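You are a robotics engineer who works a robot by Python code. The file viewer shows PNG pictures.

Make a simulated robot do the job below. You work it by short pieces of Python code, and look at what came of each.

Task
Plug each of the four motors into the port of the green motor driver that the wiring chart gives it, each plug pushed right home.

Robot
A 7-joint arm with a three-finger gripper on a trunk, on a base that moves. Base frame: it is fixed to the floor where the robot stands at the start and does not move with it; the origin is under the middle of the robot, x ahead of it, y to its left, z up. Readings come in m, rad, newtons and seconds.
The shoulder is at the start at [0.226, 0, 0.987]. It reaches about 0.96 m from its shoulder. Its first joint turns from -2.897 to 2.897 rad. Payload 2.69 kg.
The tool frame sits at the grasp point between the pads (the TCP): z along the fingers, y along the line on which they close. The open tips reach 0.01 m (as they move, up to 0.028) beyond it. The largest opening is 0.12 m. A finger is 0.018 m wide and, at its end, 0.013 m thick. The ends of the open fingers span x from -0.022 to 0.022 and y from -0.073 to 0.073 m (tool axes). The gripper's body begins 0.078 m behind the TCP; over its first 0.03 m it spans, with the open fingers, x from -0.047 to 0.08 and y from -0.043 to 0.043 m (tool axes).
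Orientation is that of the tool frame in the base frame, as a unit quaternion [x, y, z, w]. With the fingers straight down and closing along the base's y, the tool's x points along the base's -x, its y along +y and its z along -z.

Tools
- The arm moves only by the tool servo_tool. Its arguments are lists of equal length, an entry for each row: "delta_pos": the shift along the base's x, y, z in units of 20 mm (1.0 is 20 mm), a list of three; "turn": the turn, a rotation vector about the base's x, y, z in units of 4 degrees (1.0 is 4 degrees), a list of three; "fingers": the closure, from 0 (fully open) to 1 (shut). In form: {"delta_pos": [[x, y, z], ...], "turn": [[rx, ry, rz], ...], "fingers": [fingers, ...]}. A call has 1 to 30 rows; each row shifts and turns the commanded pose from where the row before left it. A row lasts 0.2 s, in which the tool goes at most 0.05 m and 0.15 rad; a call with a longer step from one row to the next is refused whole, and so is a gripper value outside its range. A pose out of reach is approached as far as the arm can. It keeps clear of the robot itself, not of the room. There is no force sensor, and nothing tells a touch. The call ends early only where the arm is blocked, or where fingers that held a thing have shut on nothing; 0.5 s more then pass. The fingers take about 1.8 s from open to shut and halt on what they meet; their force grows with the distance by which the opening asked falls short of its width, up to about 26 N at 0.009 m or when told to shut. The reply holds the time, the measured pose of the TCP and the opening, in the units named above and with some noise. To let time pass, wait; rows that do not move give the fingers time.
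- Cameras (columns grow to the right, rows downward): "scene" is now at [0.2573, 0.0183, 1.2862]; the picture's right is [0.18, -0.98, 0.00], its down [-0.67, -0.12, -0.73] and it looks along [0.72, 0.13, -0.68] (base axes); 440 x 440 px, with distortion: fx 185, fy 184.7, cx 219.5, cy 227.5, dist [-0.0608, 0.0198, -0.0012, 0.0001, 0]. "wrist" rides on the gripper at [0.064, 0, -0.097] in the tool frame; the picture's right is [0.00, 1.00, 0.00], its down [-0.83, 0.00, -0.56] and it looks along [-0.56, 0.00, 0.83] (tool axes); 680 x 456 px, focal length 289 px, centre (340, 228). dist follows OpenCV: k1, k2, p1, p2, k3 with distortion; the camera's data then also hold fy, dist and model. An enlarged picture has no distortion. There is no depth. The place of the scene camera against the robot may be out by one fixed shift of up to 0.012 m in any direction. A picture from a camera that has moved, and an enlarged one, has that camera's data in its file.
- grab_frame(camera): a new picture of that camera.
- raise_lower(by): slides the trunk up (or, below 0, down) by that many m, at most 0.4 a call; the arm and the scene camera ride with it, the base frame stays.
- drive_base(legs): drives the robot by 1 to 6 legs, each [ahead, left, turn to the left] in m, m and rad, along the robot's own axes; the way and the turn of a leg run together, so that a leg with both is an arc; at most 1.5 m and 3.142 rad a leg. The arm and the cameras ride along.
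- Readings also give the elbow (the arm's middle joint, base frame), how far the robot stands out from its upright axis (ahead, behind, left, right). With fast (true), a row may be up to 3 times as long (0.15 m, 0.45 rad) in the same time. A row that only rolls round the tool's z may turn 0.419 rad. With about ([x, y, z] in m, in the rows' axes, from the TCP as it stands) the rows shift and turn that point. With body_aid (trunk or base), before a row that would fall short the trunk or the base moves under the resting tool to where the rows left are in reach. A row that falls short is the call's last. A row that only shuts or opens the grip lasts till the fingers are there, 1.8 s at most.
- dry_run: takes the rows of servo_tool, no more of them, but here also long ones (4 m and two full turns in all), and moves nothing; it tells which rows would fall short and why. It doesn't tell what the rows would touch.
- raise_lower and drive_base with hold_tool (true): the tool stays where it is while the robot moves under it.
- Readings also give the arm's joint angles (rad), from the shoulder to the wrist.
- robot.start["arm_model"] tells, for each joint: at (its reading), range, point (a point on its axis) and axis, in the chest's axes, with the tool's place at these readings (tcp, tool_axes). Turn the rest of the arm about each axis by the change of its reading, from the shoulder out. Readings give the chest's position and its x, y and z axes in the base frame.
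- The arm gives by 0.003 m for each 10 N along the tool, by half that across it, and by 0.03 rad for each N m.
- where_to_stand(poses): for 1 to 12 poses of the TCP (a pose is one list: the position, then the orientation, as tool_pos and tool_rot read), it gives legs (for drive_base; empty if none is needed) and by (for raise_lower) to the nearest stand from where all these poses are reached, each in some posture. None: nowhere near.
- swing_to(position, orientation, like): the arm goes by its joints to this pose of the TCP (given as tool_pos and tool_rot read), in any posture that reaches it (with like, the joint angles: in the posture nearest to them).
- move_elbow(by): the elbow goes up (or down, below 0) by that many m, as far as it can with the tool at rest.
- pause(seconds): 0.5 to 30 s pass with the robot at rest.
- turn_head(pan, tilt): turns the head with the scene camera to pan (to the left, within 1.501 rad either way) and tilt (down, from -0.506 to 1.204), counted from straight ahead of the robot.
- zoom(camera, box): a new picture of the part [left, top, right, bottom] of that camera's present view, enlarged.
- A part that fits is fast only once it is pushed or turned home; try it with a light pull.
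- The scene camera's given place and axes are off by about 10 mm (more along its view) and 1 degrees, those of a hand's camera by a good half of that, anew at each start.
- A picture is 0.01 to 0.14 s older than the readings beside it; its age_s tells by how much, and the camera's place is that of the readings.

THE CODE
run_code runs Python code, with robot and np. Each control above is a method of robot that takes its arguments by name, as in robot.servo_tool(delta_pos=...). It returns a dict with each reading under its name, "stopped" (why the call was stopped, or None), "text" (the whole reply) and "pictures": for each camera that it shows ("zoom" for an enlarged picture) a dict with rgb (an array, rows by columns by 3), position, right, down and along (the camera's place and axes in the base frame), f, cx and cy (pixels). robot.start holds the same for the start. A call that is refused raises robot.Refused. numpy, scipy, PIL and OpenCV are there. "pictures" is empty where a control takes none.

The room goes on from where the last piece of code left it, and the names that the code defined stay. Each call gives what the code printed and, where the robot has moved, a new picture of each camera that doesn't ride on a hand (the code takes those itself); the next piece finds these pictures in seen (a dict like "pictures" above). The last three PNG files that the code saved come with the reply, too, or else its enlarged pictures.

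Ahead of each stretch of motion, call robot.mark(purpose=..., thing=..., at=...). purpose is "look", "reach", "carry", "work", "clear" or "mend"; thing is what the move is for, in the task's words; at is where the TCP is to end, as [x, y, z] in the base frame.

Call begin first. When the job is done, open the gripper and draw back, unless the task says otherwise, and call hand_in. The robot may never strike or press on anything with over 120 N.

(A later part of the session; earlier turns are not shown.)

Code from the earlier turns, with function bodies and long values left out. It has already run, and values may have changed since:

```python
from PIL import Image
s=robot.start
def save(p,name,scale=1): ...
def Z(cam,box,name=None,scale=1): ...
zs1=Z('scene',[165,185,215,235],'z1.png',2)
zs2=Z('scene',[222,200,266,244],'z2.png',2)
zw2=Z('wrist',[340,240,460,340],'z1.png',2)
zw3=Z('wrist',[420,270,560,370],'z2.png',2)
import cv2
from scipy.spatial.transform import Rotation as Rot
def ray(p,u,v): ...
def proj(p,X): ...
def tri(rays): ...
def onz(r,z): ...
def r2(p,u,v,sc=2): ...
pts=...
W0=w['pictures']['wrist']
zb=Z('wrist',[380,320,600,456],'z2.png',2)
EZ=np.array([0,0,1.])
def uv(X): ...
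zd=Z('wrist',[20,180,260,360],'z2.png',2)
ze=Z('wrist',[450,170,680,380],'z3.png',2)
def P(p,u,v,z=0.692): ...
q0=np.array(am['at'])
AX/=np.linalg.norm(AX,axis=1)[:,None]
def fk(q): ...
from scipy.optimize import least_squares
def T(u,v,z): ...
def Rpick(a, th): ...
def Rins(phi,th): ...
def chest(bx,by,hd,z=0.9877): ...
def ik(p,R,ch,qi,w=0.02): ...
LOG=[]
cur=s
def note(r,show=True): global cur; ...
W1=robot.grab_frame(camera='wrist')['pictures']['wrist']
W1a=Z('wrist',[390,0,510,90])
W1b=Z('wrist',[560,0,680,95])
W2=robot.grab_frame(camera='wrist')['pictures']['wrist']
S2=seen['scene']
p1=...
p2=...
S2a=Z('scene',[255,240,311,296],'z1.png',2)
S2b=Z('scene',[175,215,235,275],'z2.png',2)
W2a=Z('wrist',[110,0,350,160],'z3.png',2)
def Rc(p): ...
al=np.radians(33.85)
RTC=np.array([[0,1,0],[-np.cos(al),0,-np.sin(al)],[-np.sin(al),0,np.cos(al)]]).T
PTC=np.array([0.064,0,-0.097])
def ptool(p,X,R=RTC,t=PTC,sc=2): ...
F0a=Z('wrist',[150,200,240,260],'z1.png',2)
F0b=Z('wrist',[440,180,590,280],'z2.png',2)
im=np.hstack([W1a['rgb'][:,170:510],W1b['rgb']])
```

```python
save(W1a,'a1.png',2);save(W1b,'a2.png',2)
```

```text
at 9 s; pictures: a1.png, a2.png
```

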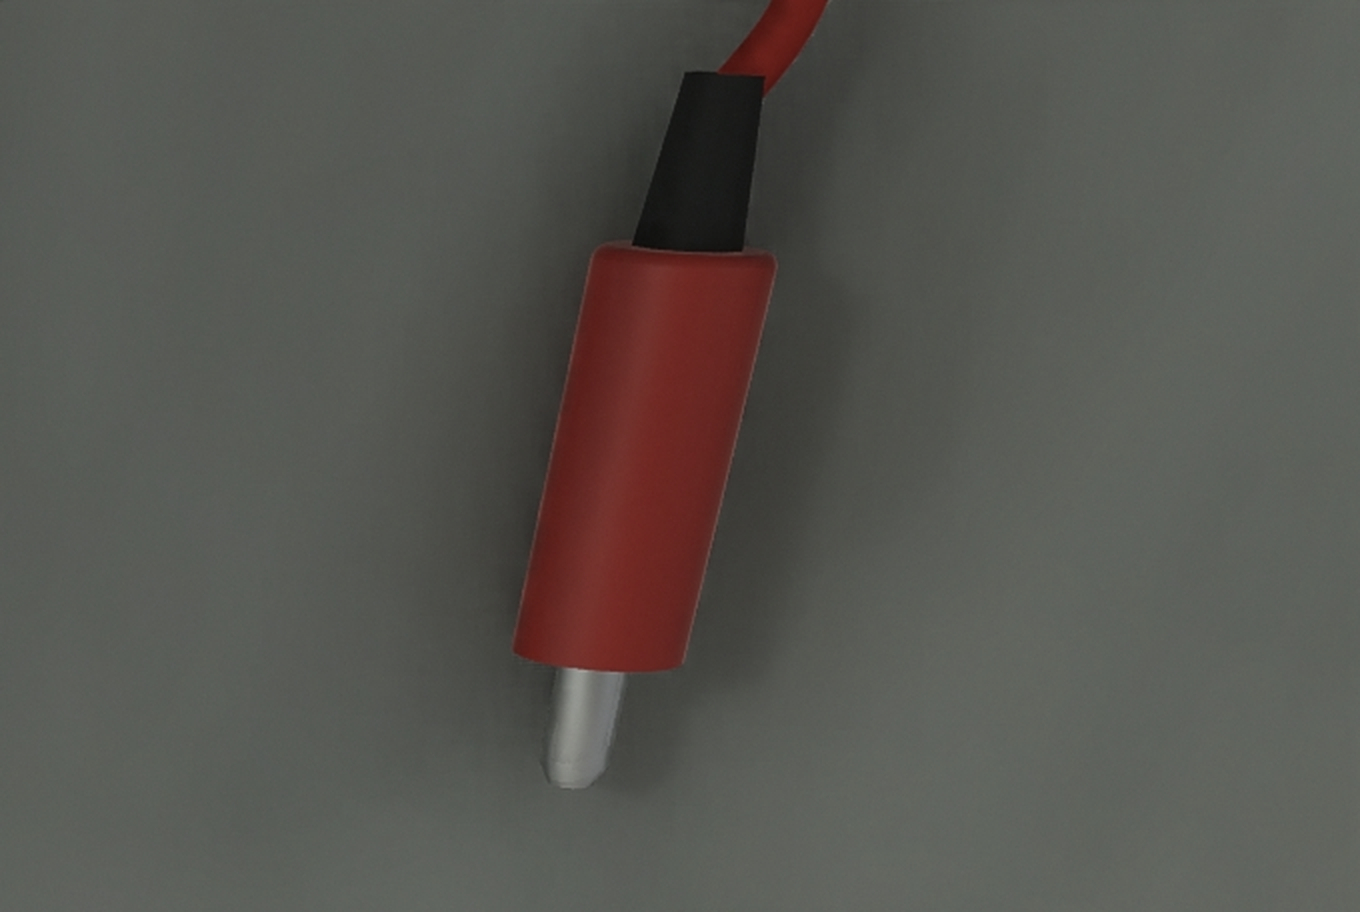

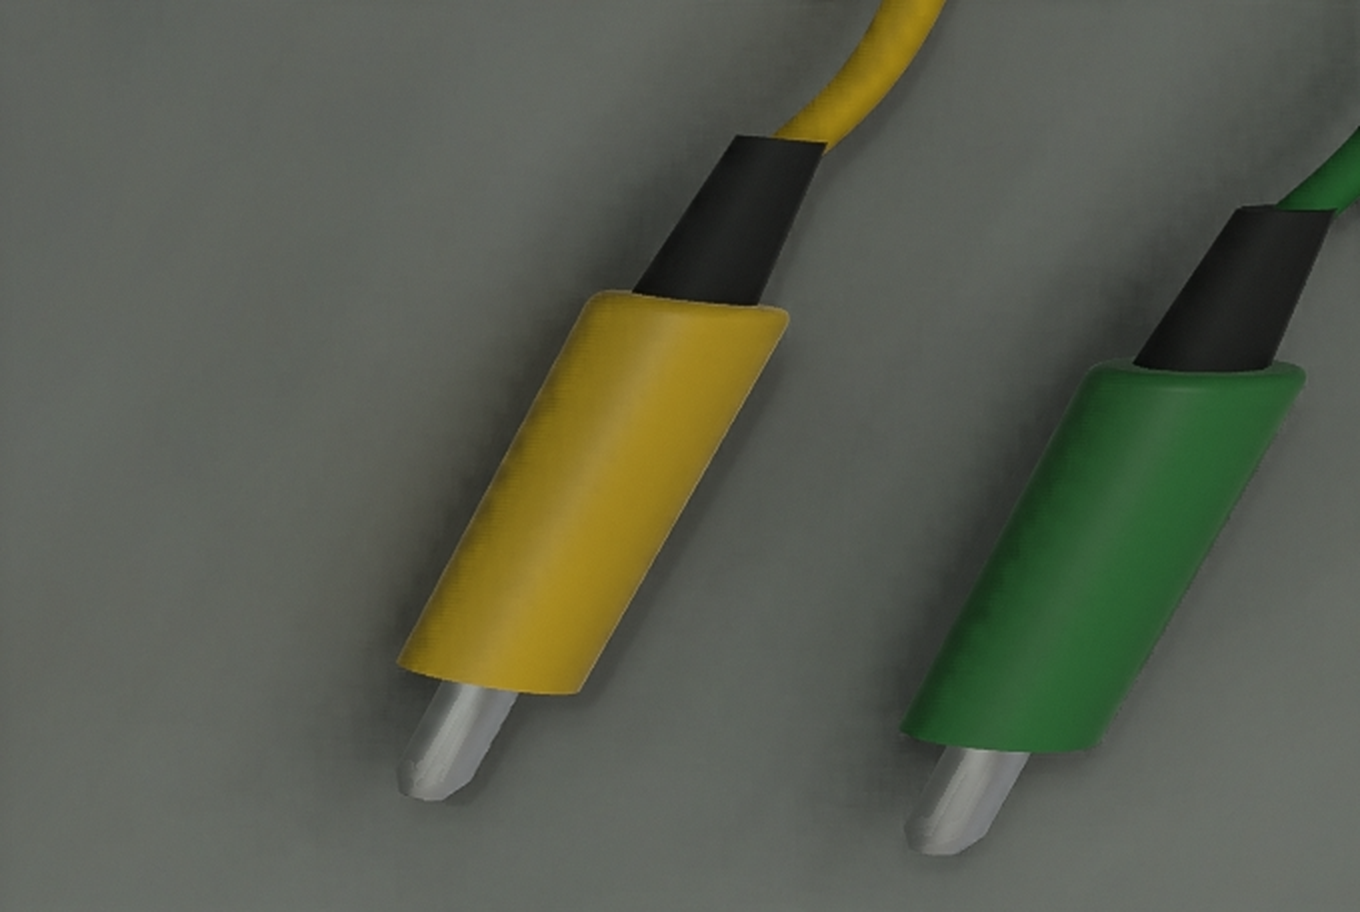

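```python
RG_T=np.array([[0.0048,1,-0.0001],[-0.8311,0.0039,-0.5561],[-0.5561,0.0027,0.8311]]).T
u_,_,vt=np.linalg.svd(RG_T);RG_T=u_@vt   # given camera axes in tool frame
OBS=[]  # (view, cam, pic, name, u, v, sigma in 2x px)
def add(view,cam,pic,d,sg=2.0):
    for k,(a,b) in d.items(): OBS.append((view,cam,{x:y for x,y in pic.items() if x!='rgb'},k,a,b,sg))
add('W1','w',W1a,dict(rF=(599,658),rT=(725,74),rR=(687,247)),3)
add('W1','w',W1b,dict(yF=(488.5,677.5),yT=(781,140),yR=(695,299),gF=(998,739.5),gT=(1287,210),gR=(1203,363)),3)
add('W2','w',W2a,dict(rF=(210,718),rT=(113,472),rR=(139,543),bF=(507,317),yF=(959,752),yT=(943,506),yR=(948,577),gF=(1242,779),gT=(1223,539),gR=(1229,608)))
add('W0','w',zw2,dict(rF=(448.5,268.5),rT=(617,231),bF=(771,415),bT=(933,373),yF=(566,632),yT=(719,605),gF=(593,754),gT=(738,718)))
add('S0','s',zs2,dict(rF=(740,675),rT=(567,691),bF=(404,494),bT=(242,517),yF=(595,309),yT=(439,319),gF=(560,187),gT=(412,207)))
add('S2','s',S2a,dict(rF=(661,728),rT=(492,748),bF=(300,502),bT=(144,528),yF=(450,277),yT=(302,288),gF=(395,132),gT=(256,154)))
add('S0','s',zs1,dict(M1=(212,328),M2=(346,316),M3=(479,304),M4=(610,293),sR=(751,359),sL=(85,421)))
add('S2','s',S2b,dict(M1=(226,389),M2=(363,373),M3=(499,358),M4=(633,343),sR=(772,397),sL=(91,476)))
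add('W0','w',zw3,dict(M4=(837,530),sR=(623,467)))
add('W1','w',W1,dict(tc=(688,222)),1.5);add('W2','w',W2,dict(tc=(183,322),cc=(872,298),cW=(1182,281)),1.5);add('W0','w',zb,dict(cc=(95,250),cW=(306,551)));add('W0','w',zw2,dict(tc=(160,24)),5)
FOBS=[(F0a,1,-1,(762,190)),(F0a,-1,-1,(922,735)),(F0b,3,1,(606,56)),(F0b,2,1,(477,418)),(F0b,-2,1,(428,551)),(F0b,-3,1,(325,843))]
def camuv(p,c): return 2*(np.array([p['cx'],p['cy']])+p['f']*c[:2]/c[2])
def BA(usef=True,same=(['rF','rT','bF','bT','yF','yT','gF','gT'],['M1','M2','M3','M4']),verbose=True):
    global CAL,PT,VW
    names=sorted({o[3] for o in OBS});views=sorted({o[0] for o in OBS})
    X0=[tri([r2(o[2],o[4],o[5]) for o in OBS if o[3]==n])[0] for n in names]
    Rs=[Rc(o[2]) for o in OBS];vi=[views.index(o[0]) for o in OBS];ni=[names.index(o[3]) for o in OBS]
    nv=len(views)
    def f(x,split=False):
        cal={'w':x[:6],'s':x[6:12]};fp=x[12:16];vv=x[16:16+6*nv].reshape(-1,6);X=x[16+6*nv:].reshape(-1,3)
        dR={k:Rot.from_rotvec(c[:3]).as_matrix() for k,c in cal.items()};vR=Rot.from_rotvec(vv[:,:3]).as_matrix()
        res=[]
        for o,R,i,j in zip(OBS,Rs,vi,ni):
            c=(vR[i]@R@dR[o[1]]).T@(X[j]-o[2]['position']-R@cal[o[1]][3:]-vv[i,3:])
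            res.append((camuv(o[2],c)-o[4:6])/o[6])
        fr=[]
        if usef:
            for p,k,sy,o in FOBS:
                xx=np.sign(k)*{1:0.009+fp[0],2:0.013+fp[1]-0.009-fp[0],3:0.013+fp[1]+0.009+fp[0]}[abs(k)]
                c=(RG_T@dR['w']).T@(np.array([xx,sy*(0.06+fp[2]),0.01+fp[3]])-PTC-RG_T@cal['w'][3:])
                fr.append((camuv(p,c)-o)/6)
        if split: return res,fr
        ex=[(X[names.index(n),2]-X[names.index(g[0]),2])/0.0003 for g in same for n in g[1:]]
        return np.r_[np.ravel(res),np.ravel(fr),ex,x[:3]/0.01,x[3:6]/0.006,x[6:9]/0.017,x[9:12]/0.012,fp/[0.0004,0.0003,0.0005,0.001],(vv/([0.001]*3+[0.0007]*3)).ravel()]
    r=least_squares(f,np.r_[np.zeros(16+6*nv),np.ravel(X0)],x_scale=0.001)
    x=r.x;sd=np.sqrt(np.diag(np.linalg.inv(r.jac.T@r.jac)))
    CAL={'w':x[:6],'s':x[6:12]};PT=dict(zip(names,x[16+6*nv:].reshape(-1,3)));VW=dict(zip(views,x[16:16+6*nv].reshape(-1,6)))
    print('cost',r.cost,'n',len(r.fun)-len(x));print('w',x[:6],sd[:6]);print('s',x[6:12],sd[6:12]);print('fp',x[12:16])
    if verbose:
        for n,s_ in zip(names,sd[16+6*nv:].reshape(-1,3)): print(n,uv(PT[n]),s_)
    res,fr=f(x,True)
    print('big',[(o[0],o[3],e.round(1).tolist()) for o,e in zip(OBS,res) if np.abs(e).max()>2],np.round(fr,1).tolist())
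BA(False,verbose=False);BA(True)
```

```text
cost 21.14785350507168 n 78
w [ 0.      0.0016 -0.0032 -0.0029 -0.0044 -0.0046] [0.002  0.0026 0.0028 0.0017 0.0035 0.0044]
s [-0.0197  0.0051 -0.0059  0.0126 -0.0112  0.0176] [0.0037 0.0037 0.0034 0.0029 0.0051 0.004 ]
fp [ 0. -0. -0. -0.]
big [] []
cost 22.92414884186997 n 90
w [ 0.0008  0.0015 -0.0038 -0.004  -0.0079  0.0017] [0.0018 0.0018 0.0013 0.0003 0.0006 0.0012]
s [-0.0208  0.0053 -0.0063  0.0138 -0.0063  0.0223] [0.0036 0.0033 0.0027 0.0025 0.0032 0.0023]
fp [ 0.0002 -0.      0.0002 -0.0003]
M1 [0.9956 0.001  0.75  ] [0.002  0.0018 0.002 ]
M2 [ 0.9959 -0.0348  0.75  ] [0.002  0.0016 0.0021]
M3 [ 0.9961 -0.0707  0.75  ] [0.002  0.0015 0.0021]
M4 [ 0.9964 -0.1064  0.75  ] [0.0018 0.0013 0.002 ]
bF [ 0.8325 -0.2776  0.7255] [0.0007 0.0008 0.0014]
bT [ 0.8313 -0.2416  0.7254] [0.0008 0.0008 0.0014]
cW [ 1.0913 -0.3031  0.8172] [0.0019 0.001  0.0019]
cc [ 1.0339 -0.3523  0.7232] [0.0014 0.001  0.002 ]
gF [ 0.9324 -0.3411  0.7256] [0.0008 0.0008 0.0014]
gR [ 0.9307 -0.3145  0.7253] [0.0008 0.0008 0.0015]
gT [ 0.93   -0.3047  0.7253] [0.0008 0.0008 0.0014]
rF [ 0.769  -0.3337  0.7255] [0.0006 0.0007 0.0014]
rR [ 0.7693 -0.3074  0.7256] [0.0006 0.0007 0.0014]
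rT [ 0.7697 -0.2975  0.7253] [0.0006 0.0007 0.0014]
sL [0.9925 0.039  0.725 ] [0.003  0.0023 0.0034]
sR [ 0.9942 -0.1443  0.7246] [0.0019 0.0012 0.0021]
tc [ 0.6932 -0.3723  0.7176] [0.0007 0.0009 0.0016]
yF [ 0.8871 -0.3369  0.7256] [0.0007 0.0008 0.0014]
yR [ 0.8886 -0.3107  0.7253] [0.0007 0.0008 0.0014]
yT [ 0.8891 -0.3008  0.7254] [0.0007 0.0008 0.0014]
big [] [[-0.3, 0.3], [0.3, -0.1], [0.2, -0.2], [-0.2, 0.2], [-0.0, 0.2], [-0.2, -0.5]]
at 9 s; pictures: none, as the robot has not moved
```

```python
def cal(p,cam):
    R=Rc(p);c=CAL[cam];Rn=R@Rot.from_rotvec(c[:3]).as_matrix()
    q=dict(p);q.update(position=p['position']+R@c[3:],right=Rn[:,0],down=Rn[:,1],along=Rn[:,2]);return q
def meas(W=None,r=None):
    r=r or cur
    a,b,_=fk(np.array(r['joint angles']));C=np.array(r['chest axes']).T
    ps=[np.array(r['tool_pos']),C@a+r['chest position']];Rs=[Rot.from_quat(r['tool_rot']).as_matrix(),C@b]
    if W is not None:
        R=Rc(W)@RG_T.T;Rs.append(R);ps.append(W['position']-R@PTC)
    return np.mean(ps,0),Rot.from_matrix(np.array(Rs)).mean().as_matrix()
CP,CR=meas(W2);CF=0.0
def rows(poses):
    dp=[];tn=[];p,R=CP,CR
    for a,b in poses:
        dp.append(((a-p)/0.02).tolist());tn.append((Rot.from_matrix(b@R.T).as_rotvec()/np.radians(4)).tolist());p,R=a,b
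    return dp,tn
def run(poses,fs,show=True):
    global CP,CR,CF
    dp,tn=rows(poses)
    if np.isscalar(fs): fs=[fs]*len(dp)
    r=note(robot.servo_tool(delta_pos=dp,turn=tn,fingers=[float(f) for f in fs]),False)
    CP,CR=poses[-1];CF=fs[-1]
    p,R=meas()
    if show: print('t',r['clock'],'tcp',uv(p),'err mm',(uv(p-CP)*1000).round(1),'rot err',np.degrees(uv(Rot.from_matrix(R@CR.T).as_rotvec())).round(2),'open',r['opening'],'q',r['joint angles'],'elbow',uv(np.array(r['elbow'])).round(3),'chest',r['chest position'],'STOP',r['stopped'])
    return r
def line(p,R,n,p0=None,R0=None,ease=True):
    p0=CP if p0 is None else p0;R0=CR if R0 is None else R0
    rv=Rot.from_matrix(R@R0.T).as_rotvec();out=[]
    for i in range(1,n+1):
        t=i/n;t=(0.5*t+0.5*t*t*(3-2*t)) if ease else t
        out.append((p0+(p-p0)*t,Rot.from_rotvec(rv*t).as_matrix()@R0))
    return out
th=np.radians(5);TIP=0.028;XF=-0.0238;RAD=0.0065
def grasp_pose(F,a,c=0.0005,tip=None):
    tip=tip or TIP
    a=a*[1,1,0];a/=np.linalg.norm(a);R=Rpick(a,th)
    zF=tip-(RAD-c-(0.022-XF)*np.sin(th))/np.cos(th)
    return F-R@np.array([XF,0,zF]),R
S2w=Z('scene',[250,110,370,230])
pg,Rg=grasp_pose(PT['yF'],PT['yF']-PT['yT'])
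pre=pg+0.025*EZ
robot.mark(purpose='reach',thing='yellow motor plug',at=pg.tolist())
r=run(line(pre,Rg,8),[min(0.75,0.11*(i+1)) for i in range(8)])
print(r['pictures'].keys())
W3=robot.grab_frame(camera='wrist')['pictures']['wrist'];save(W3,'z1.png',2)
W3a=Z('wrist',[240,120,460,280],'z2.png',2)
S3a=Z('scene',[245,215,325,295],'z3.png',2)
print(meas(W3)[0]-CP)
```

```text
t 11.0 tcp [ 0.889  -0.3118  0.7735] err mm [ 0.5 -0.8 -0.9] rot err [ 0.   -0.03 -0.09] open 0.0299 q [1.121, 1.808, -1.707, 1.803, -1.45, 1.419, -1.185] elbow [ 0.542 -0.369  1.068] chest [0.3479, 0.1297, 0.9872] STOP None
dict_keys([])
[ 0.0004 -0.0002 -0.0009]
at 11 s; pictures: scene, z1.png, z2.png, z3.png
```

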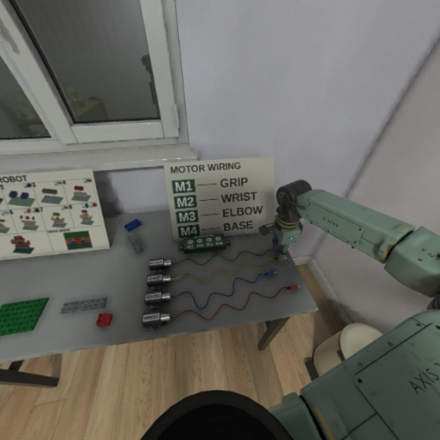

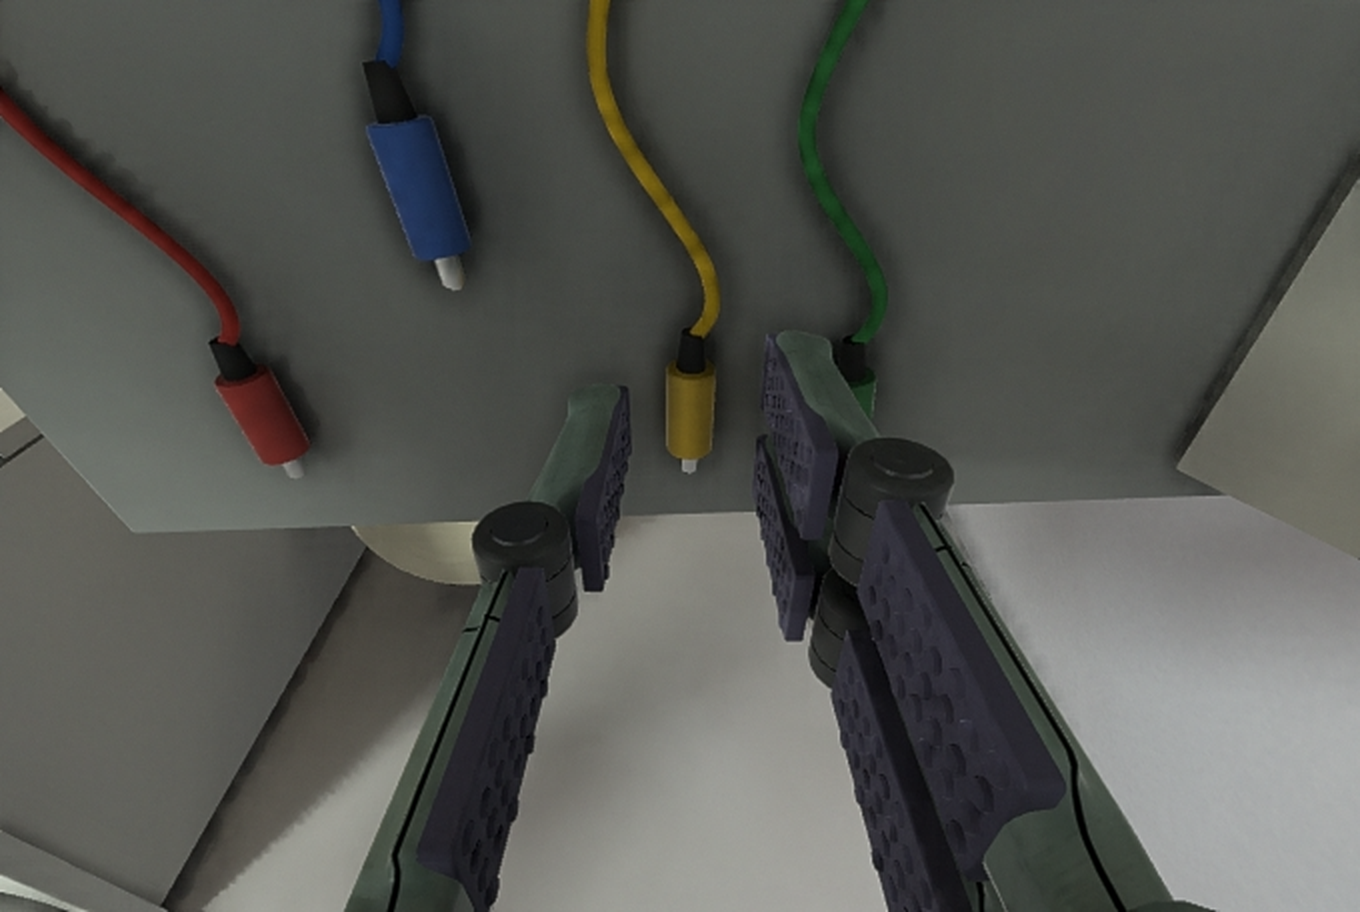

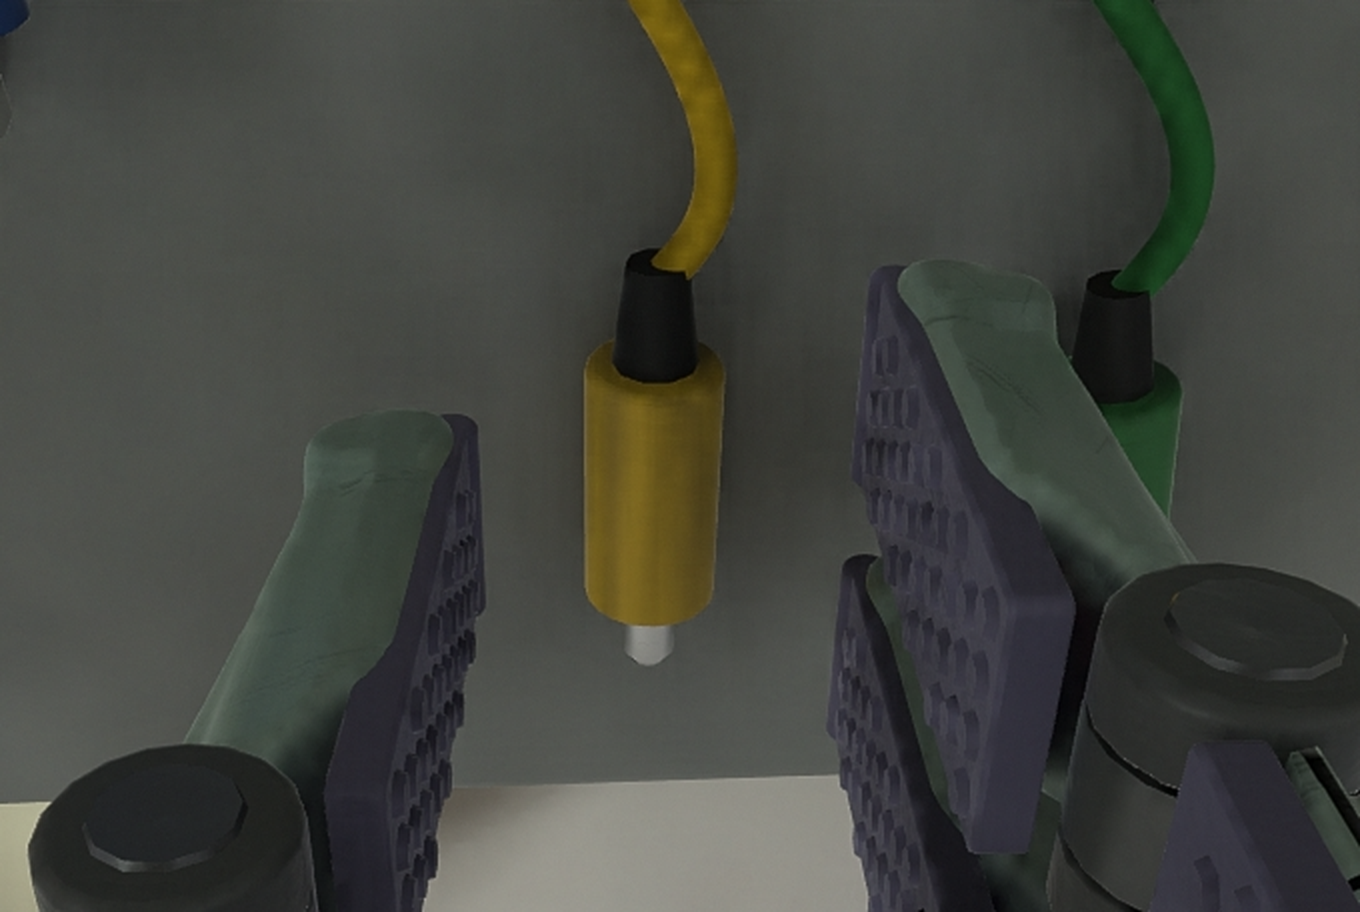

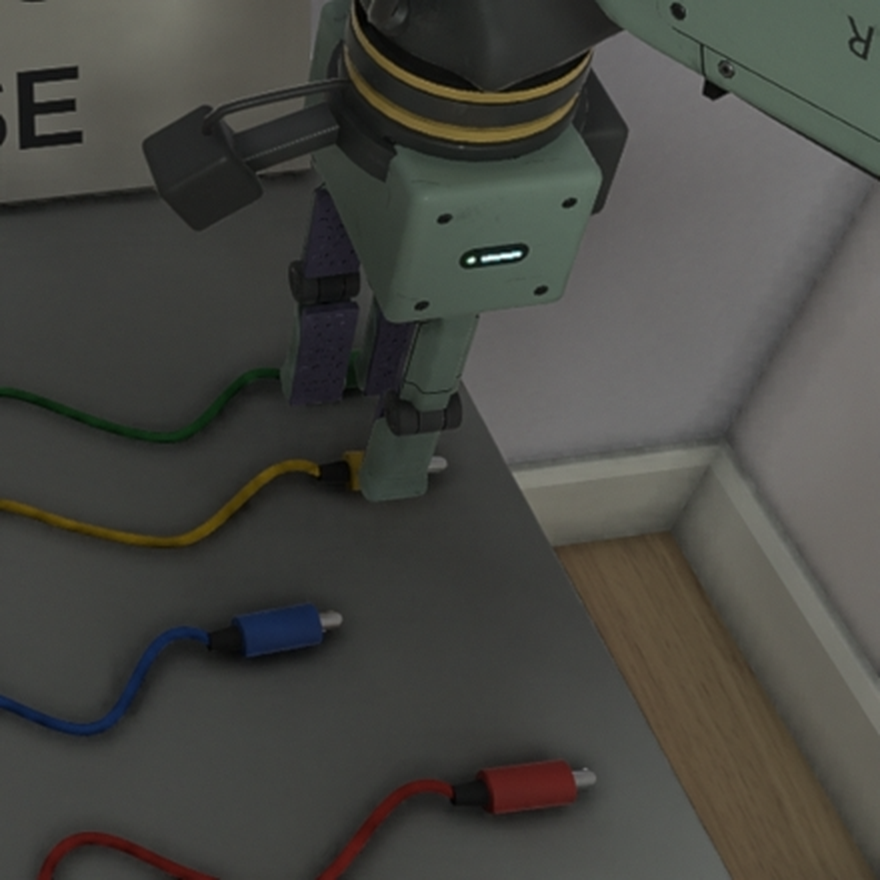

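```python
W3b=Z('wrist',[50,20,290,280],'z1.png',2)
S3w=Z('scene',[255,165,335,245],'z2.png',2)
add('W3','w',W3a,dict(yF=(649.5,586),yT=(658,265),yR=(655,362),gT=(1119,283),gR=(1113,381)),3)
add('W3','w',W3,dict(tc=(132,532),cc=(1177,467)),1.5)
BA(True)
def camT():
    return RG_T@Rot.from_rotvec(CAL['w'][:3]).as_matrix(),PTC+RG_T@CAL['w'][3:]
R_,t_=camT();print(t_)
ob=[((.0092,-1),(476,417)),((-.0092,-1),(487,612)),((.0222,1),(873,266)),((.0038,1),(852,480)),((-.0038,1),(844,556)),((-.0222,1),(827,730))]
rr=least_squares(lambda x:np.ravel([ptool(W3a,(a[0],a[1]*x[1]+x[2],x[0]),R_,t_)+.5-1-np.array(o) for a,o in ob]),[0.028,0.015,0]);print(rr.x,rr.fun.round(1))
```

```text
cost 26.245798839349135 n 104
w [ 0.0011  0.0021 -0.0042 -0.0041 -0.0078  0.0018] [0.0017 0.0017 0.0013 0.0003 0.0006 0.0012]
s [-0.0212  0.0047 -0.0063  0.014  -0.0066  0.0222] [0.0036 0.0033 0.0027 0.0025 0.0032 0.0022]
fp [ 0.0002 -0.      0.0002 -0.0003]
M1 [0.9951 0.0013 0.7504] [0.0019 0.0017 0.002 ]
M2 [ 0.9955 -0.0344  0.7504] [0.0019 0.0015 0.002 ]
M3 [ 0.9957 -0.0703  0.7504] [0.0019 0.0014 0.002 ]
M4 [ 0.9959 -0.106   0.7504] [0.0018 0.0012 0.002 ]
bF [ 0.8323 -0.2772  0.7259] [0.0006 0.0007 0.0013]
bT [ 0.8311 -0.2412  0.7257] [0.0007 0.0007 0.0013]
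cW [ 1.0908 -0.3025  0.8176] [0.0018 0.0009 0.0019]
cc [ 1.0333 -0.3517  0.7241] [0.0013 0.0009 0.0017]
gF [ 0.9321 -0.3406  0.7259] [0.0006 0.0007 0.0013]
gR [ 0.9304 -0.314   0.7256] [0.0006 0.0007 0.0014]
gT [ 0.9297 -0.3042  0.7256] [0.0006 0.0007 0.0013]
rF [ 0.7688 -0.3332  0.7258] [0.0005 0.0006 0.0013]
rR [ 0.7691 -0.307   0.7259] [0.0005 0.0006 0.0013]
rT [ 0.7696 -0.2971  0.7256] [0.0005 0.0006 0.0013]
sL [0.992  0.0393 0.7255] [0.003  0.0022 0.0034]
sR [ 0.9937 -0.1438  0.725 ] [0.0018 0.0011 0.002 ]
tc [ 0.6929 -0.3715  0.7183] [0.0007 0.0008 0.0014]
yF [ 0.8869 -0.3364  0.7258] [0.0006 0.0007 0.0013]
yR [ 0.8883 -0.3102  0.7257] [0.0006 0.0007 0.0013]
yT [ 0.8888 -0.3003  0.7257] [0.0006 0.0007 0.0013]
big [] [[-0.2, 0.2], [0.3, -0.2], [0.3, -0.1], [-0.2, 0.2], [-0.1, 0.3], [-0.2, -0.4]]
[ 0.0695 -0.0041 -0.0912]
[0.0277 0.0153 0.    ] [ 1.2  0.3 -1.3 -3.5 -0.2  1.1 -0.1 -0.4  0.1  2.3  0.1  0.5]
at 11 s; pictures: z1.png, z2.png
```

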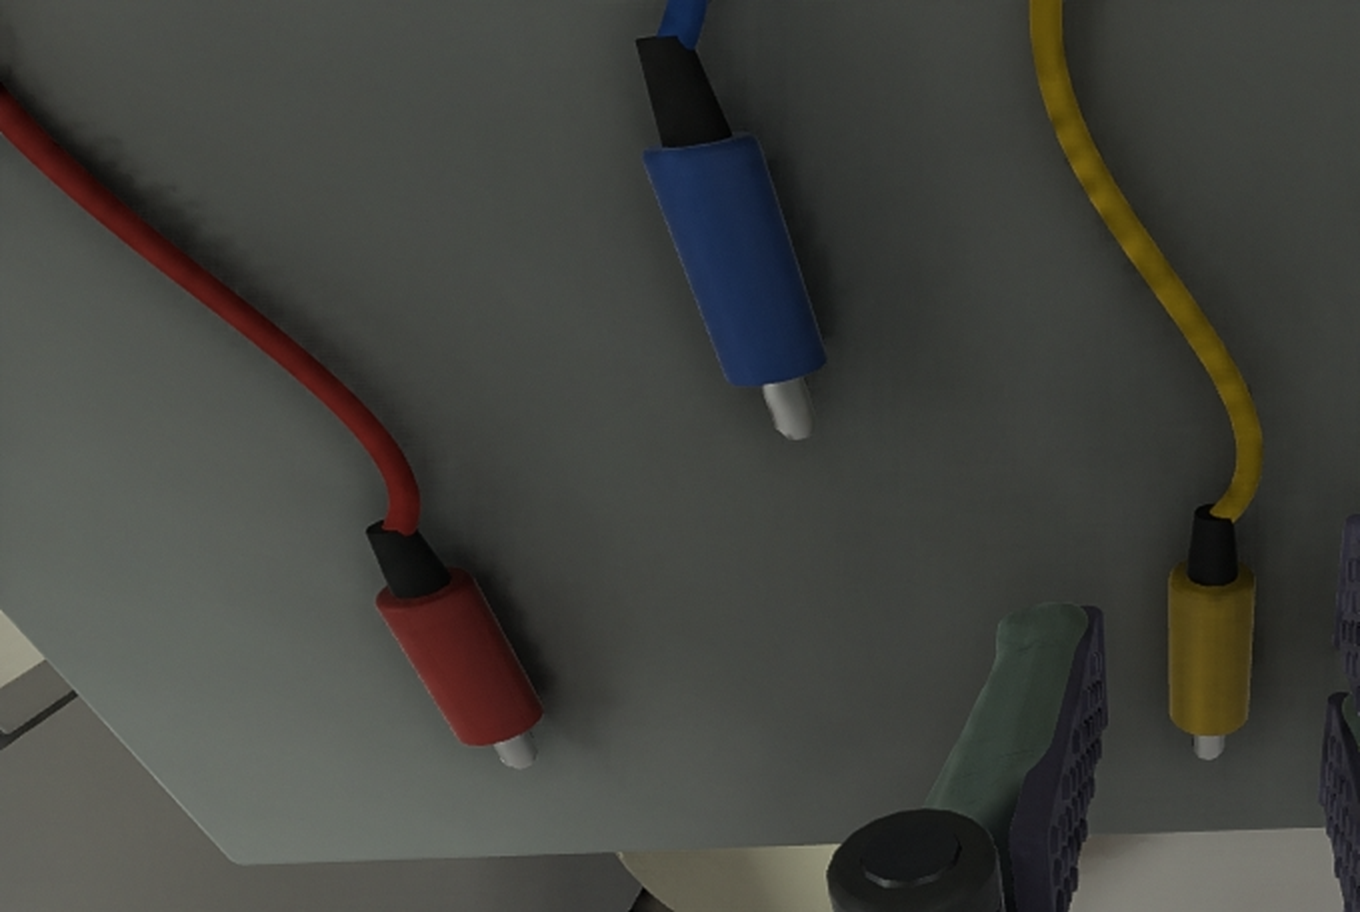

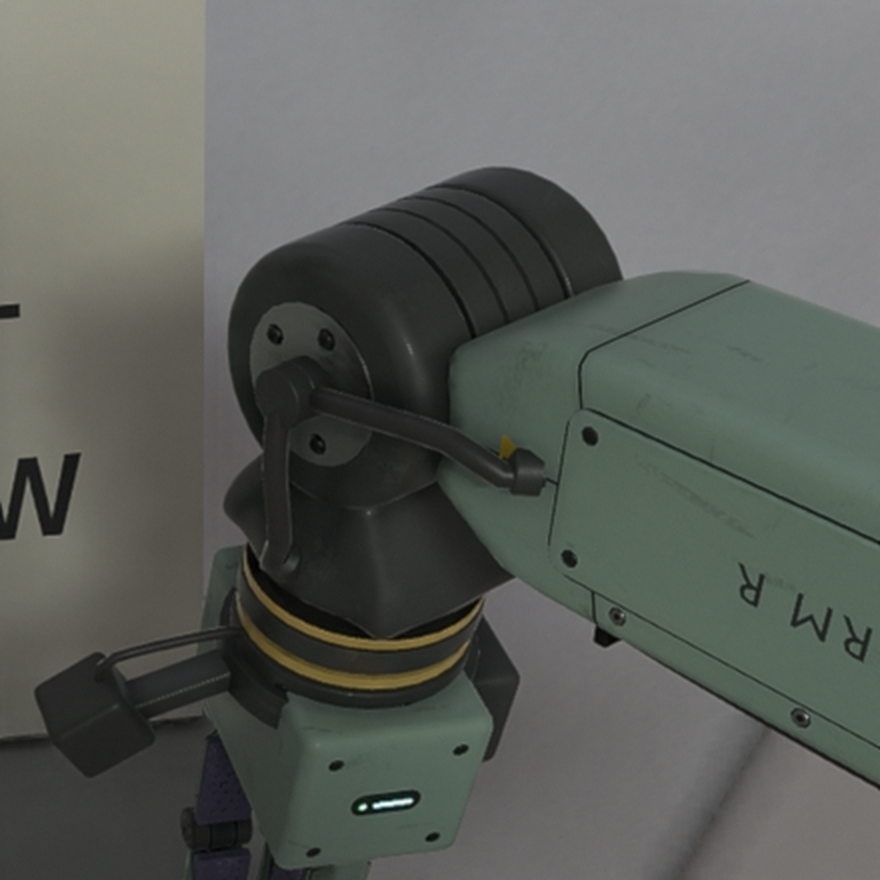

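```python
add('W3','w',W3b,dict(bF=(777,369),bT=(666,42),rF=(500,723),rT=(391,529),rR=(419,583)),3)
BA(True,verbose=False)
def chain(q=None,r=None):
    r=r or cur;q=np.array(r['joint angles']) if q is None else q
    C=np.array(r['chest axes']).T;R=np.eye(3);axs=[]
    for i in range(7):
        axs.append(C@R@AX[i]);R=R@Rot.from_rotvec(AX[i]*(q[i]-q0[i])).as_matrix()
    return fk(q)[2]@C.T+r['chest position'],np.array(axs)
def circ(c,a,r,n=48):
    a=a/np.linalg.norm(a);e=np.cross(a,[.3,.5,.8]);e/=np.linalg.norm(e);f=np.cross(a,e)
    return [c+r*(np.cos(t)*e+np.sin(t)*f) for t in np.linspace(0,2*np.pi,n)]
def overlay(p,curves,name,pj=None):
    im=np.array(Image.fromarray(p['rgb']).resize((p['rgb'].shape[1]*2,p['rgb'].shape[0]*2),Image.LANCZOS))
    for c in curves:
        xy=np.array([(proj(p,X)*2 if pj is None else pj(X))-.5 for X in c]);cv2.polylines(im,[np.round(xy*16).astype(np.int32)],False,(255,0,255),1,cv2.LINE_AA,4)
    Image.fromarray(im).save(name)
pp,axs=chain();pc=cal(S3w,'s');p3,R3=meas(W3)
cv=[circ(pp[5]+h*axs[5],axs[5],rr) for h,rr in [(-0.05,0.023),(-.038,.038),(.038,.038),(0.05,.023)]]
cv.append([p3+R3@np.array(x) for x in [(-.047,-.02,-.1),(-.047,-.02,-.135),(-.047,.02,-.135),(-.047,.02,-.1),(-.047,-.02,-.1)]])
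overlay(pc,cv,'z1.png')
def plugcurves(F,a,rad=0.0065): return [circ(F,a,rad),circ(F-0.026*a,a,rad),circ(F-0.036*a,a,0.003),circ(F+0.0075*a,a,0.0026),circ(F+0.009*a,a,0.0014)]
a=PT['yF']-PT['yT'];a/=np.linalg.norm(a)
pw=cal(W3a,'w');pw['position']=pw['position']+VW['W3'][3:]
overlay(pw,plugcurves(PT['yF'],a),'z2.png')
a_=PT['rF']-PT['rT'];a_/=np.linalg.norm(a_);pw=cal(W1a,'w');pw['position']=pw['position']+VW['W1'][3:]
overlay(pw,plugcurves(PT['rF'],a_),'z3.png')
print(VW)
```

```text
cost 28.909382827959753 n 114
w [ 0.0011  0.0019 -0.0041 -0.004  -0.0078  0.0017] [0.0017 0.0017 0.0013 0.0003 0.0006 0.0012]
s [-0.0207  0.0041 -0.0062  0.0147 -0.0061  0.0225] [0.0035 0.0032 0.0026 0.0025 0.003  0.0022]
fp [ 0.0002 -0.      0.0002 -0.0003]
big [] [[-0.2, 0.2], [0.3, -0.2], [0.3, -0.1], [-0.2, 0.2], [-0.1, 0.3], [-0.2, -0.4]]
{'S0': array([ 0.0001, -0.0001,  0.0001,  0.0004,  0.0002, -0.0001]), 'S2': array([-0.0001,  0.0001, -0.0001, -0.0003, -0.0002,  0.0001]), 'W0': array([ 0.    , -0.0005, -0.0001, -0.0001, -0.0001,  0.0003]), 'W1': array([ 0.0003, -0.    , -0.0006, -0.0003,  0.0002,  0.0004]), 'W2': array([ 0.0002,  0.0003,  0.0004, -0.0001,  0.0004, -0.0005]), 'W3': array([-0.0001, -0.0002,  0.0003,  0.0005, -0.0004, -0.0001])}
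at 11 s; pictures: z1.png, z2.png, z3.png
```

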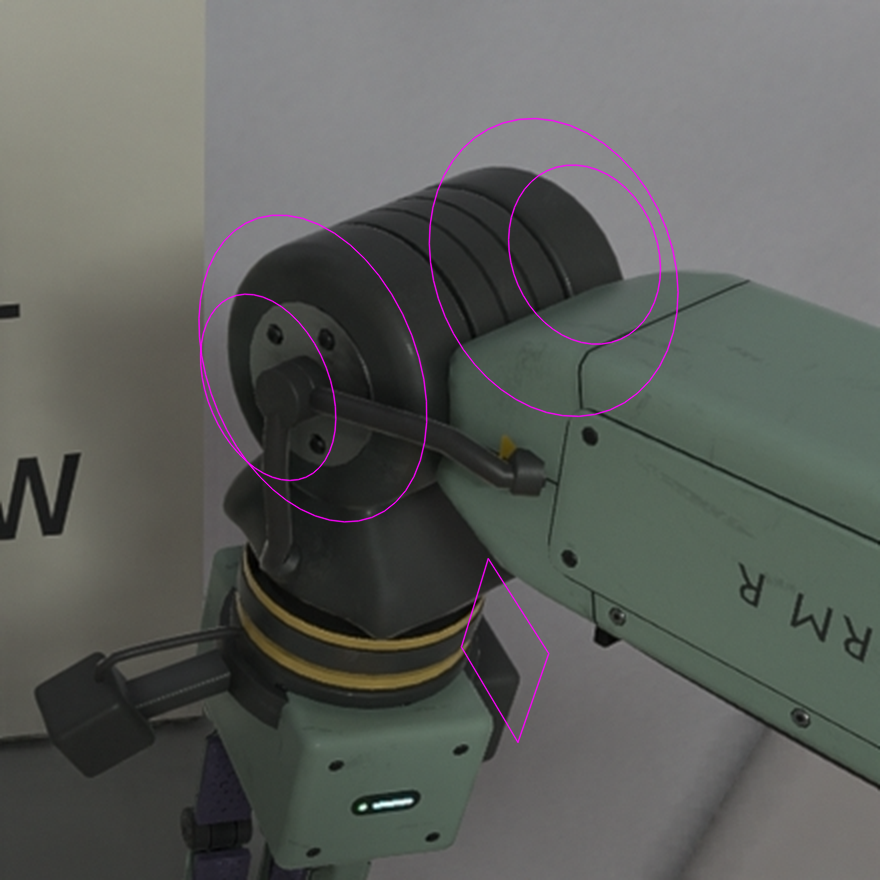

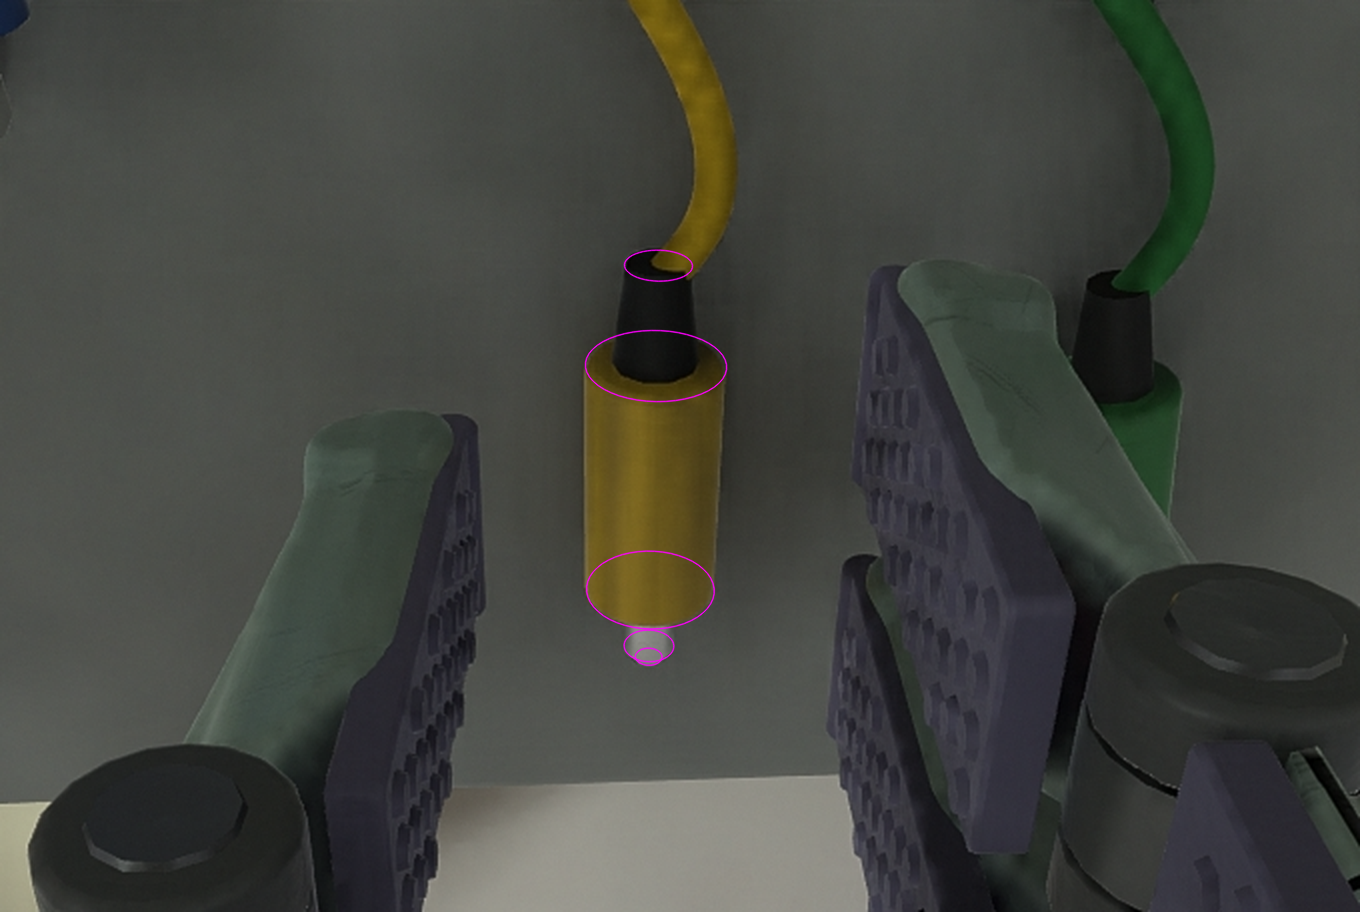

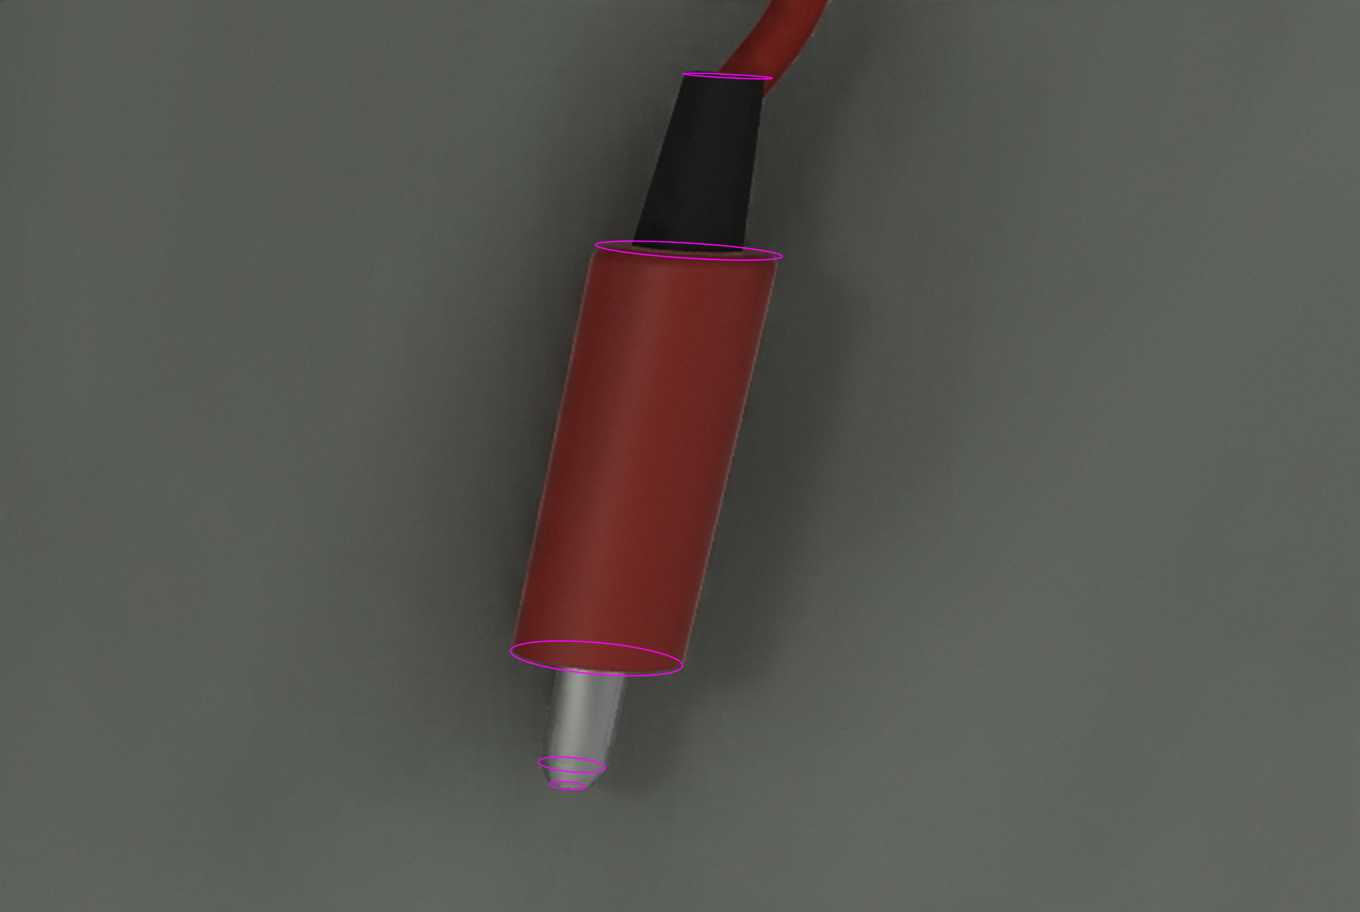

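```python
th=np.radians(4);XF=-0.024
def toolfromview(W,view):
    R=Rot.from_rotvec(VW[view][:3]).as_matrix()@Rc(W)@RG_T.T
    c=W['position']+Rc(W)@CAL['w'][3:]+VW[view][3:]
    return c-R@camT()[1],R
p3v,R3v=toolfromview(W3,'W3');print(uv(p3v-CP),uv(p3-CP))
CP=p3v.copy()
pg,Rg=grasp_pose(PT['yF'],PT['yF']-PT['yT'],c=0.0007)
r=run(line(pg,Rg,4),[0.77,0.79,0.81,0.82])
W4=robot.grab_frame(camera='wrist')['pictures']['wrist']
BOX=[280,175,420,285]
W4a=Z('wrist',BOX)
R_,t_=camT()
overlay(W4a,plugcurves(Rg.T@(PT['yF']-pg),Rg.T@a),'z1.png',lambda X:ptool(W4a,X,R_,t_)-.5)
S4a=Z('scene',[260,235,305,280],'z2.png',2)
```

```text
[ 0.0002  0.     -0.0009] [ 0.0003 -0.0003 -0.0009]
t 12.1 tcp [ 0.8898 -0.3109  0.7503] err mm [ 1.5 -0.   1. ] rot err [-0.06 -0.06 -0.1 ] open 0.0223 q [1.117, 1.772, -1.74, 1.799, -1.478, 1.388, -1.185] elbow [ 0.544 -0.37   1.054] chest [0.3479, 0.1297, 0.9873] STOP None
at 12 s; pictures: scene, z1.png, z2.png
```

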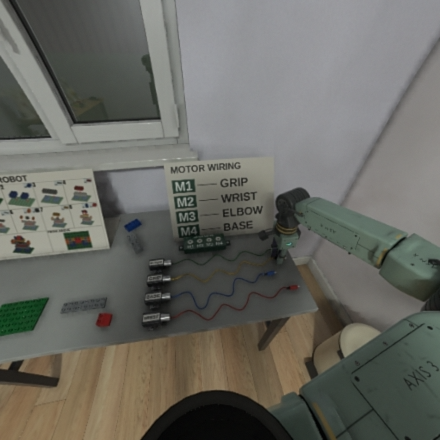

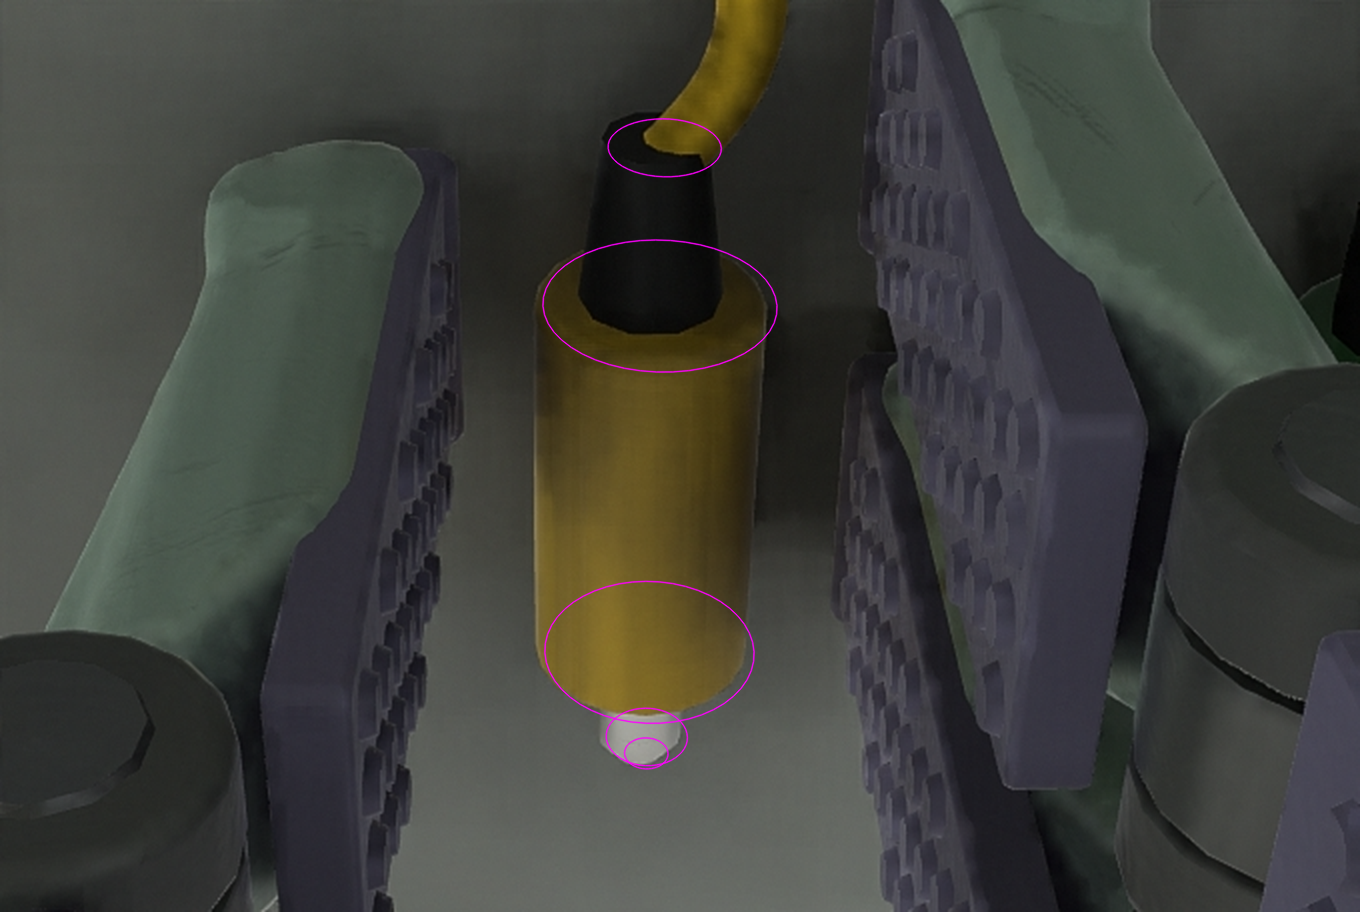

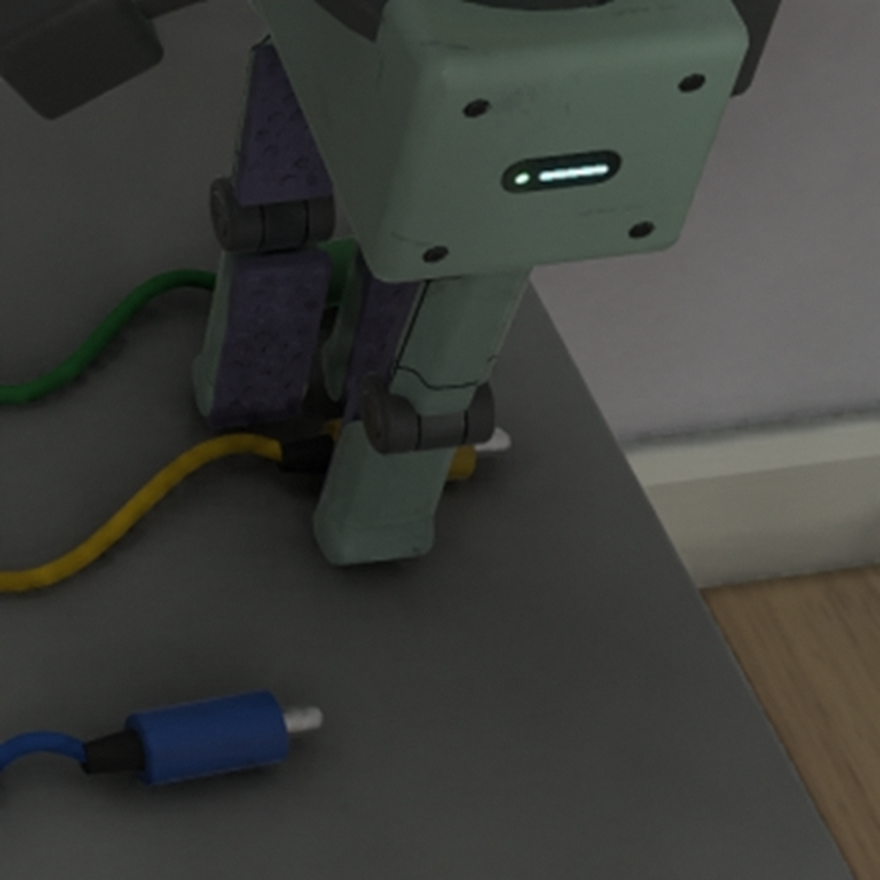

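```python
r=run([(CP-0.0004*EZ,CR),(CP-0.0004*EZ,CR)],[0.87,1.0])
W5a=Z('wrist',BOX)
overlay(W5a,plugcurves(Rg.T@(PT['yF']-pg),Rg.T@a),'z1.png',lambda X:ptool(W5a,X,R_,t_)-.5)
S5a=Z('scene',[260,235,305,280],'z2.png',2)
```

```text
t 13.3 tcp [ 0.89   -0.3095  0.7499] err mm [1.7 1.3 1. ] rot err [-0.08 -0.05  0.02] open 0.0128 q [1.115, 1.773, -1.74, 1.803, -1.478, 1.388, -1.182] elbow [ 0.545 -0.373  1.052] chest [0.3479, 0.1297, 0.9872] STOP None
at 13 s; pictures: scene, z1.png, z2.png
```

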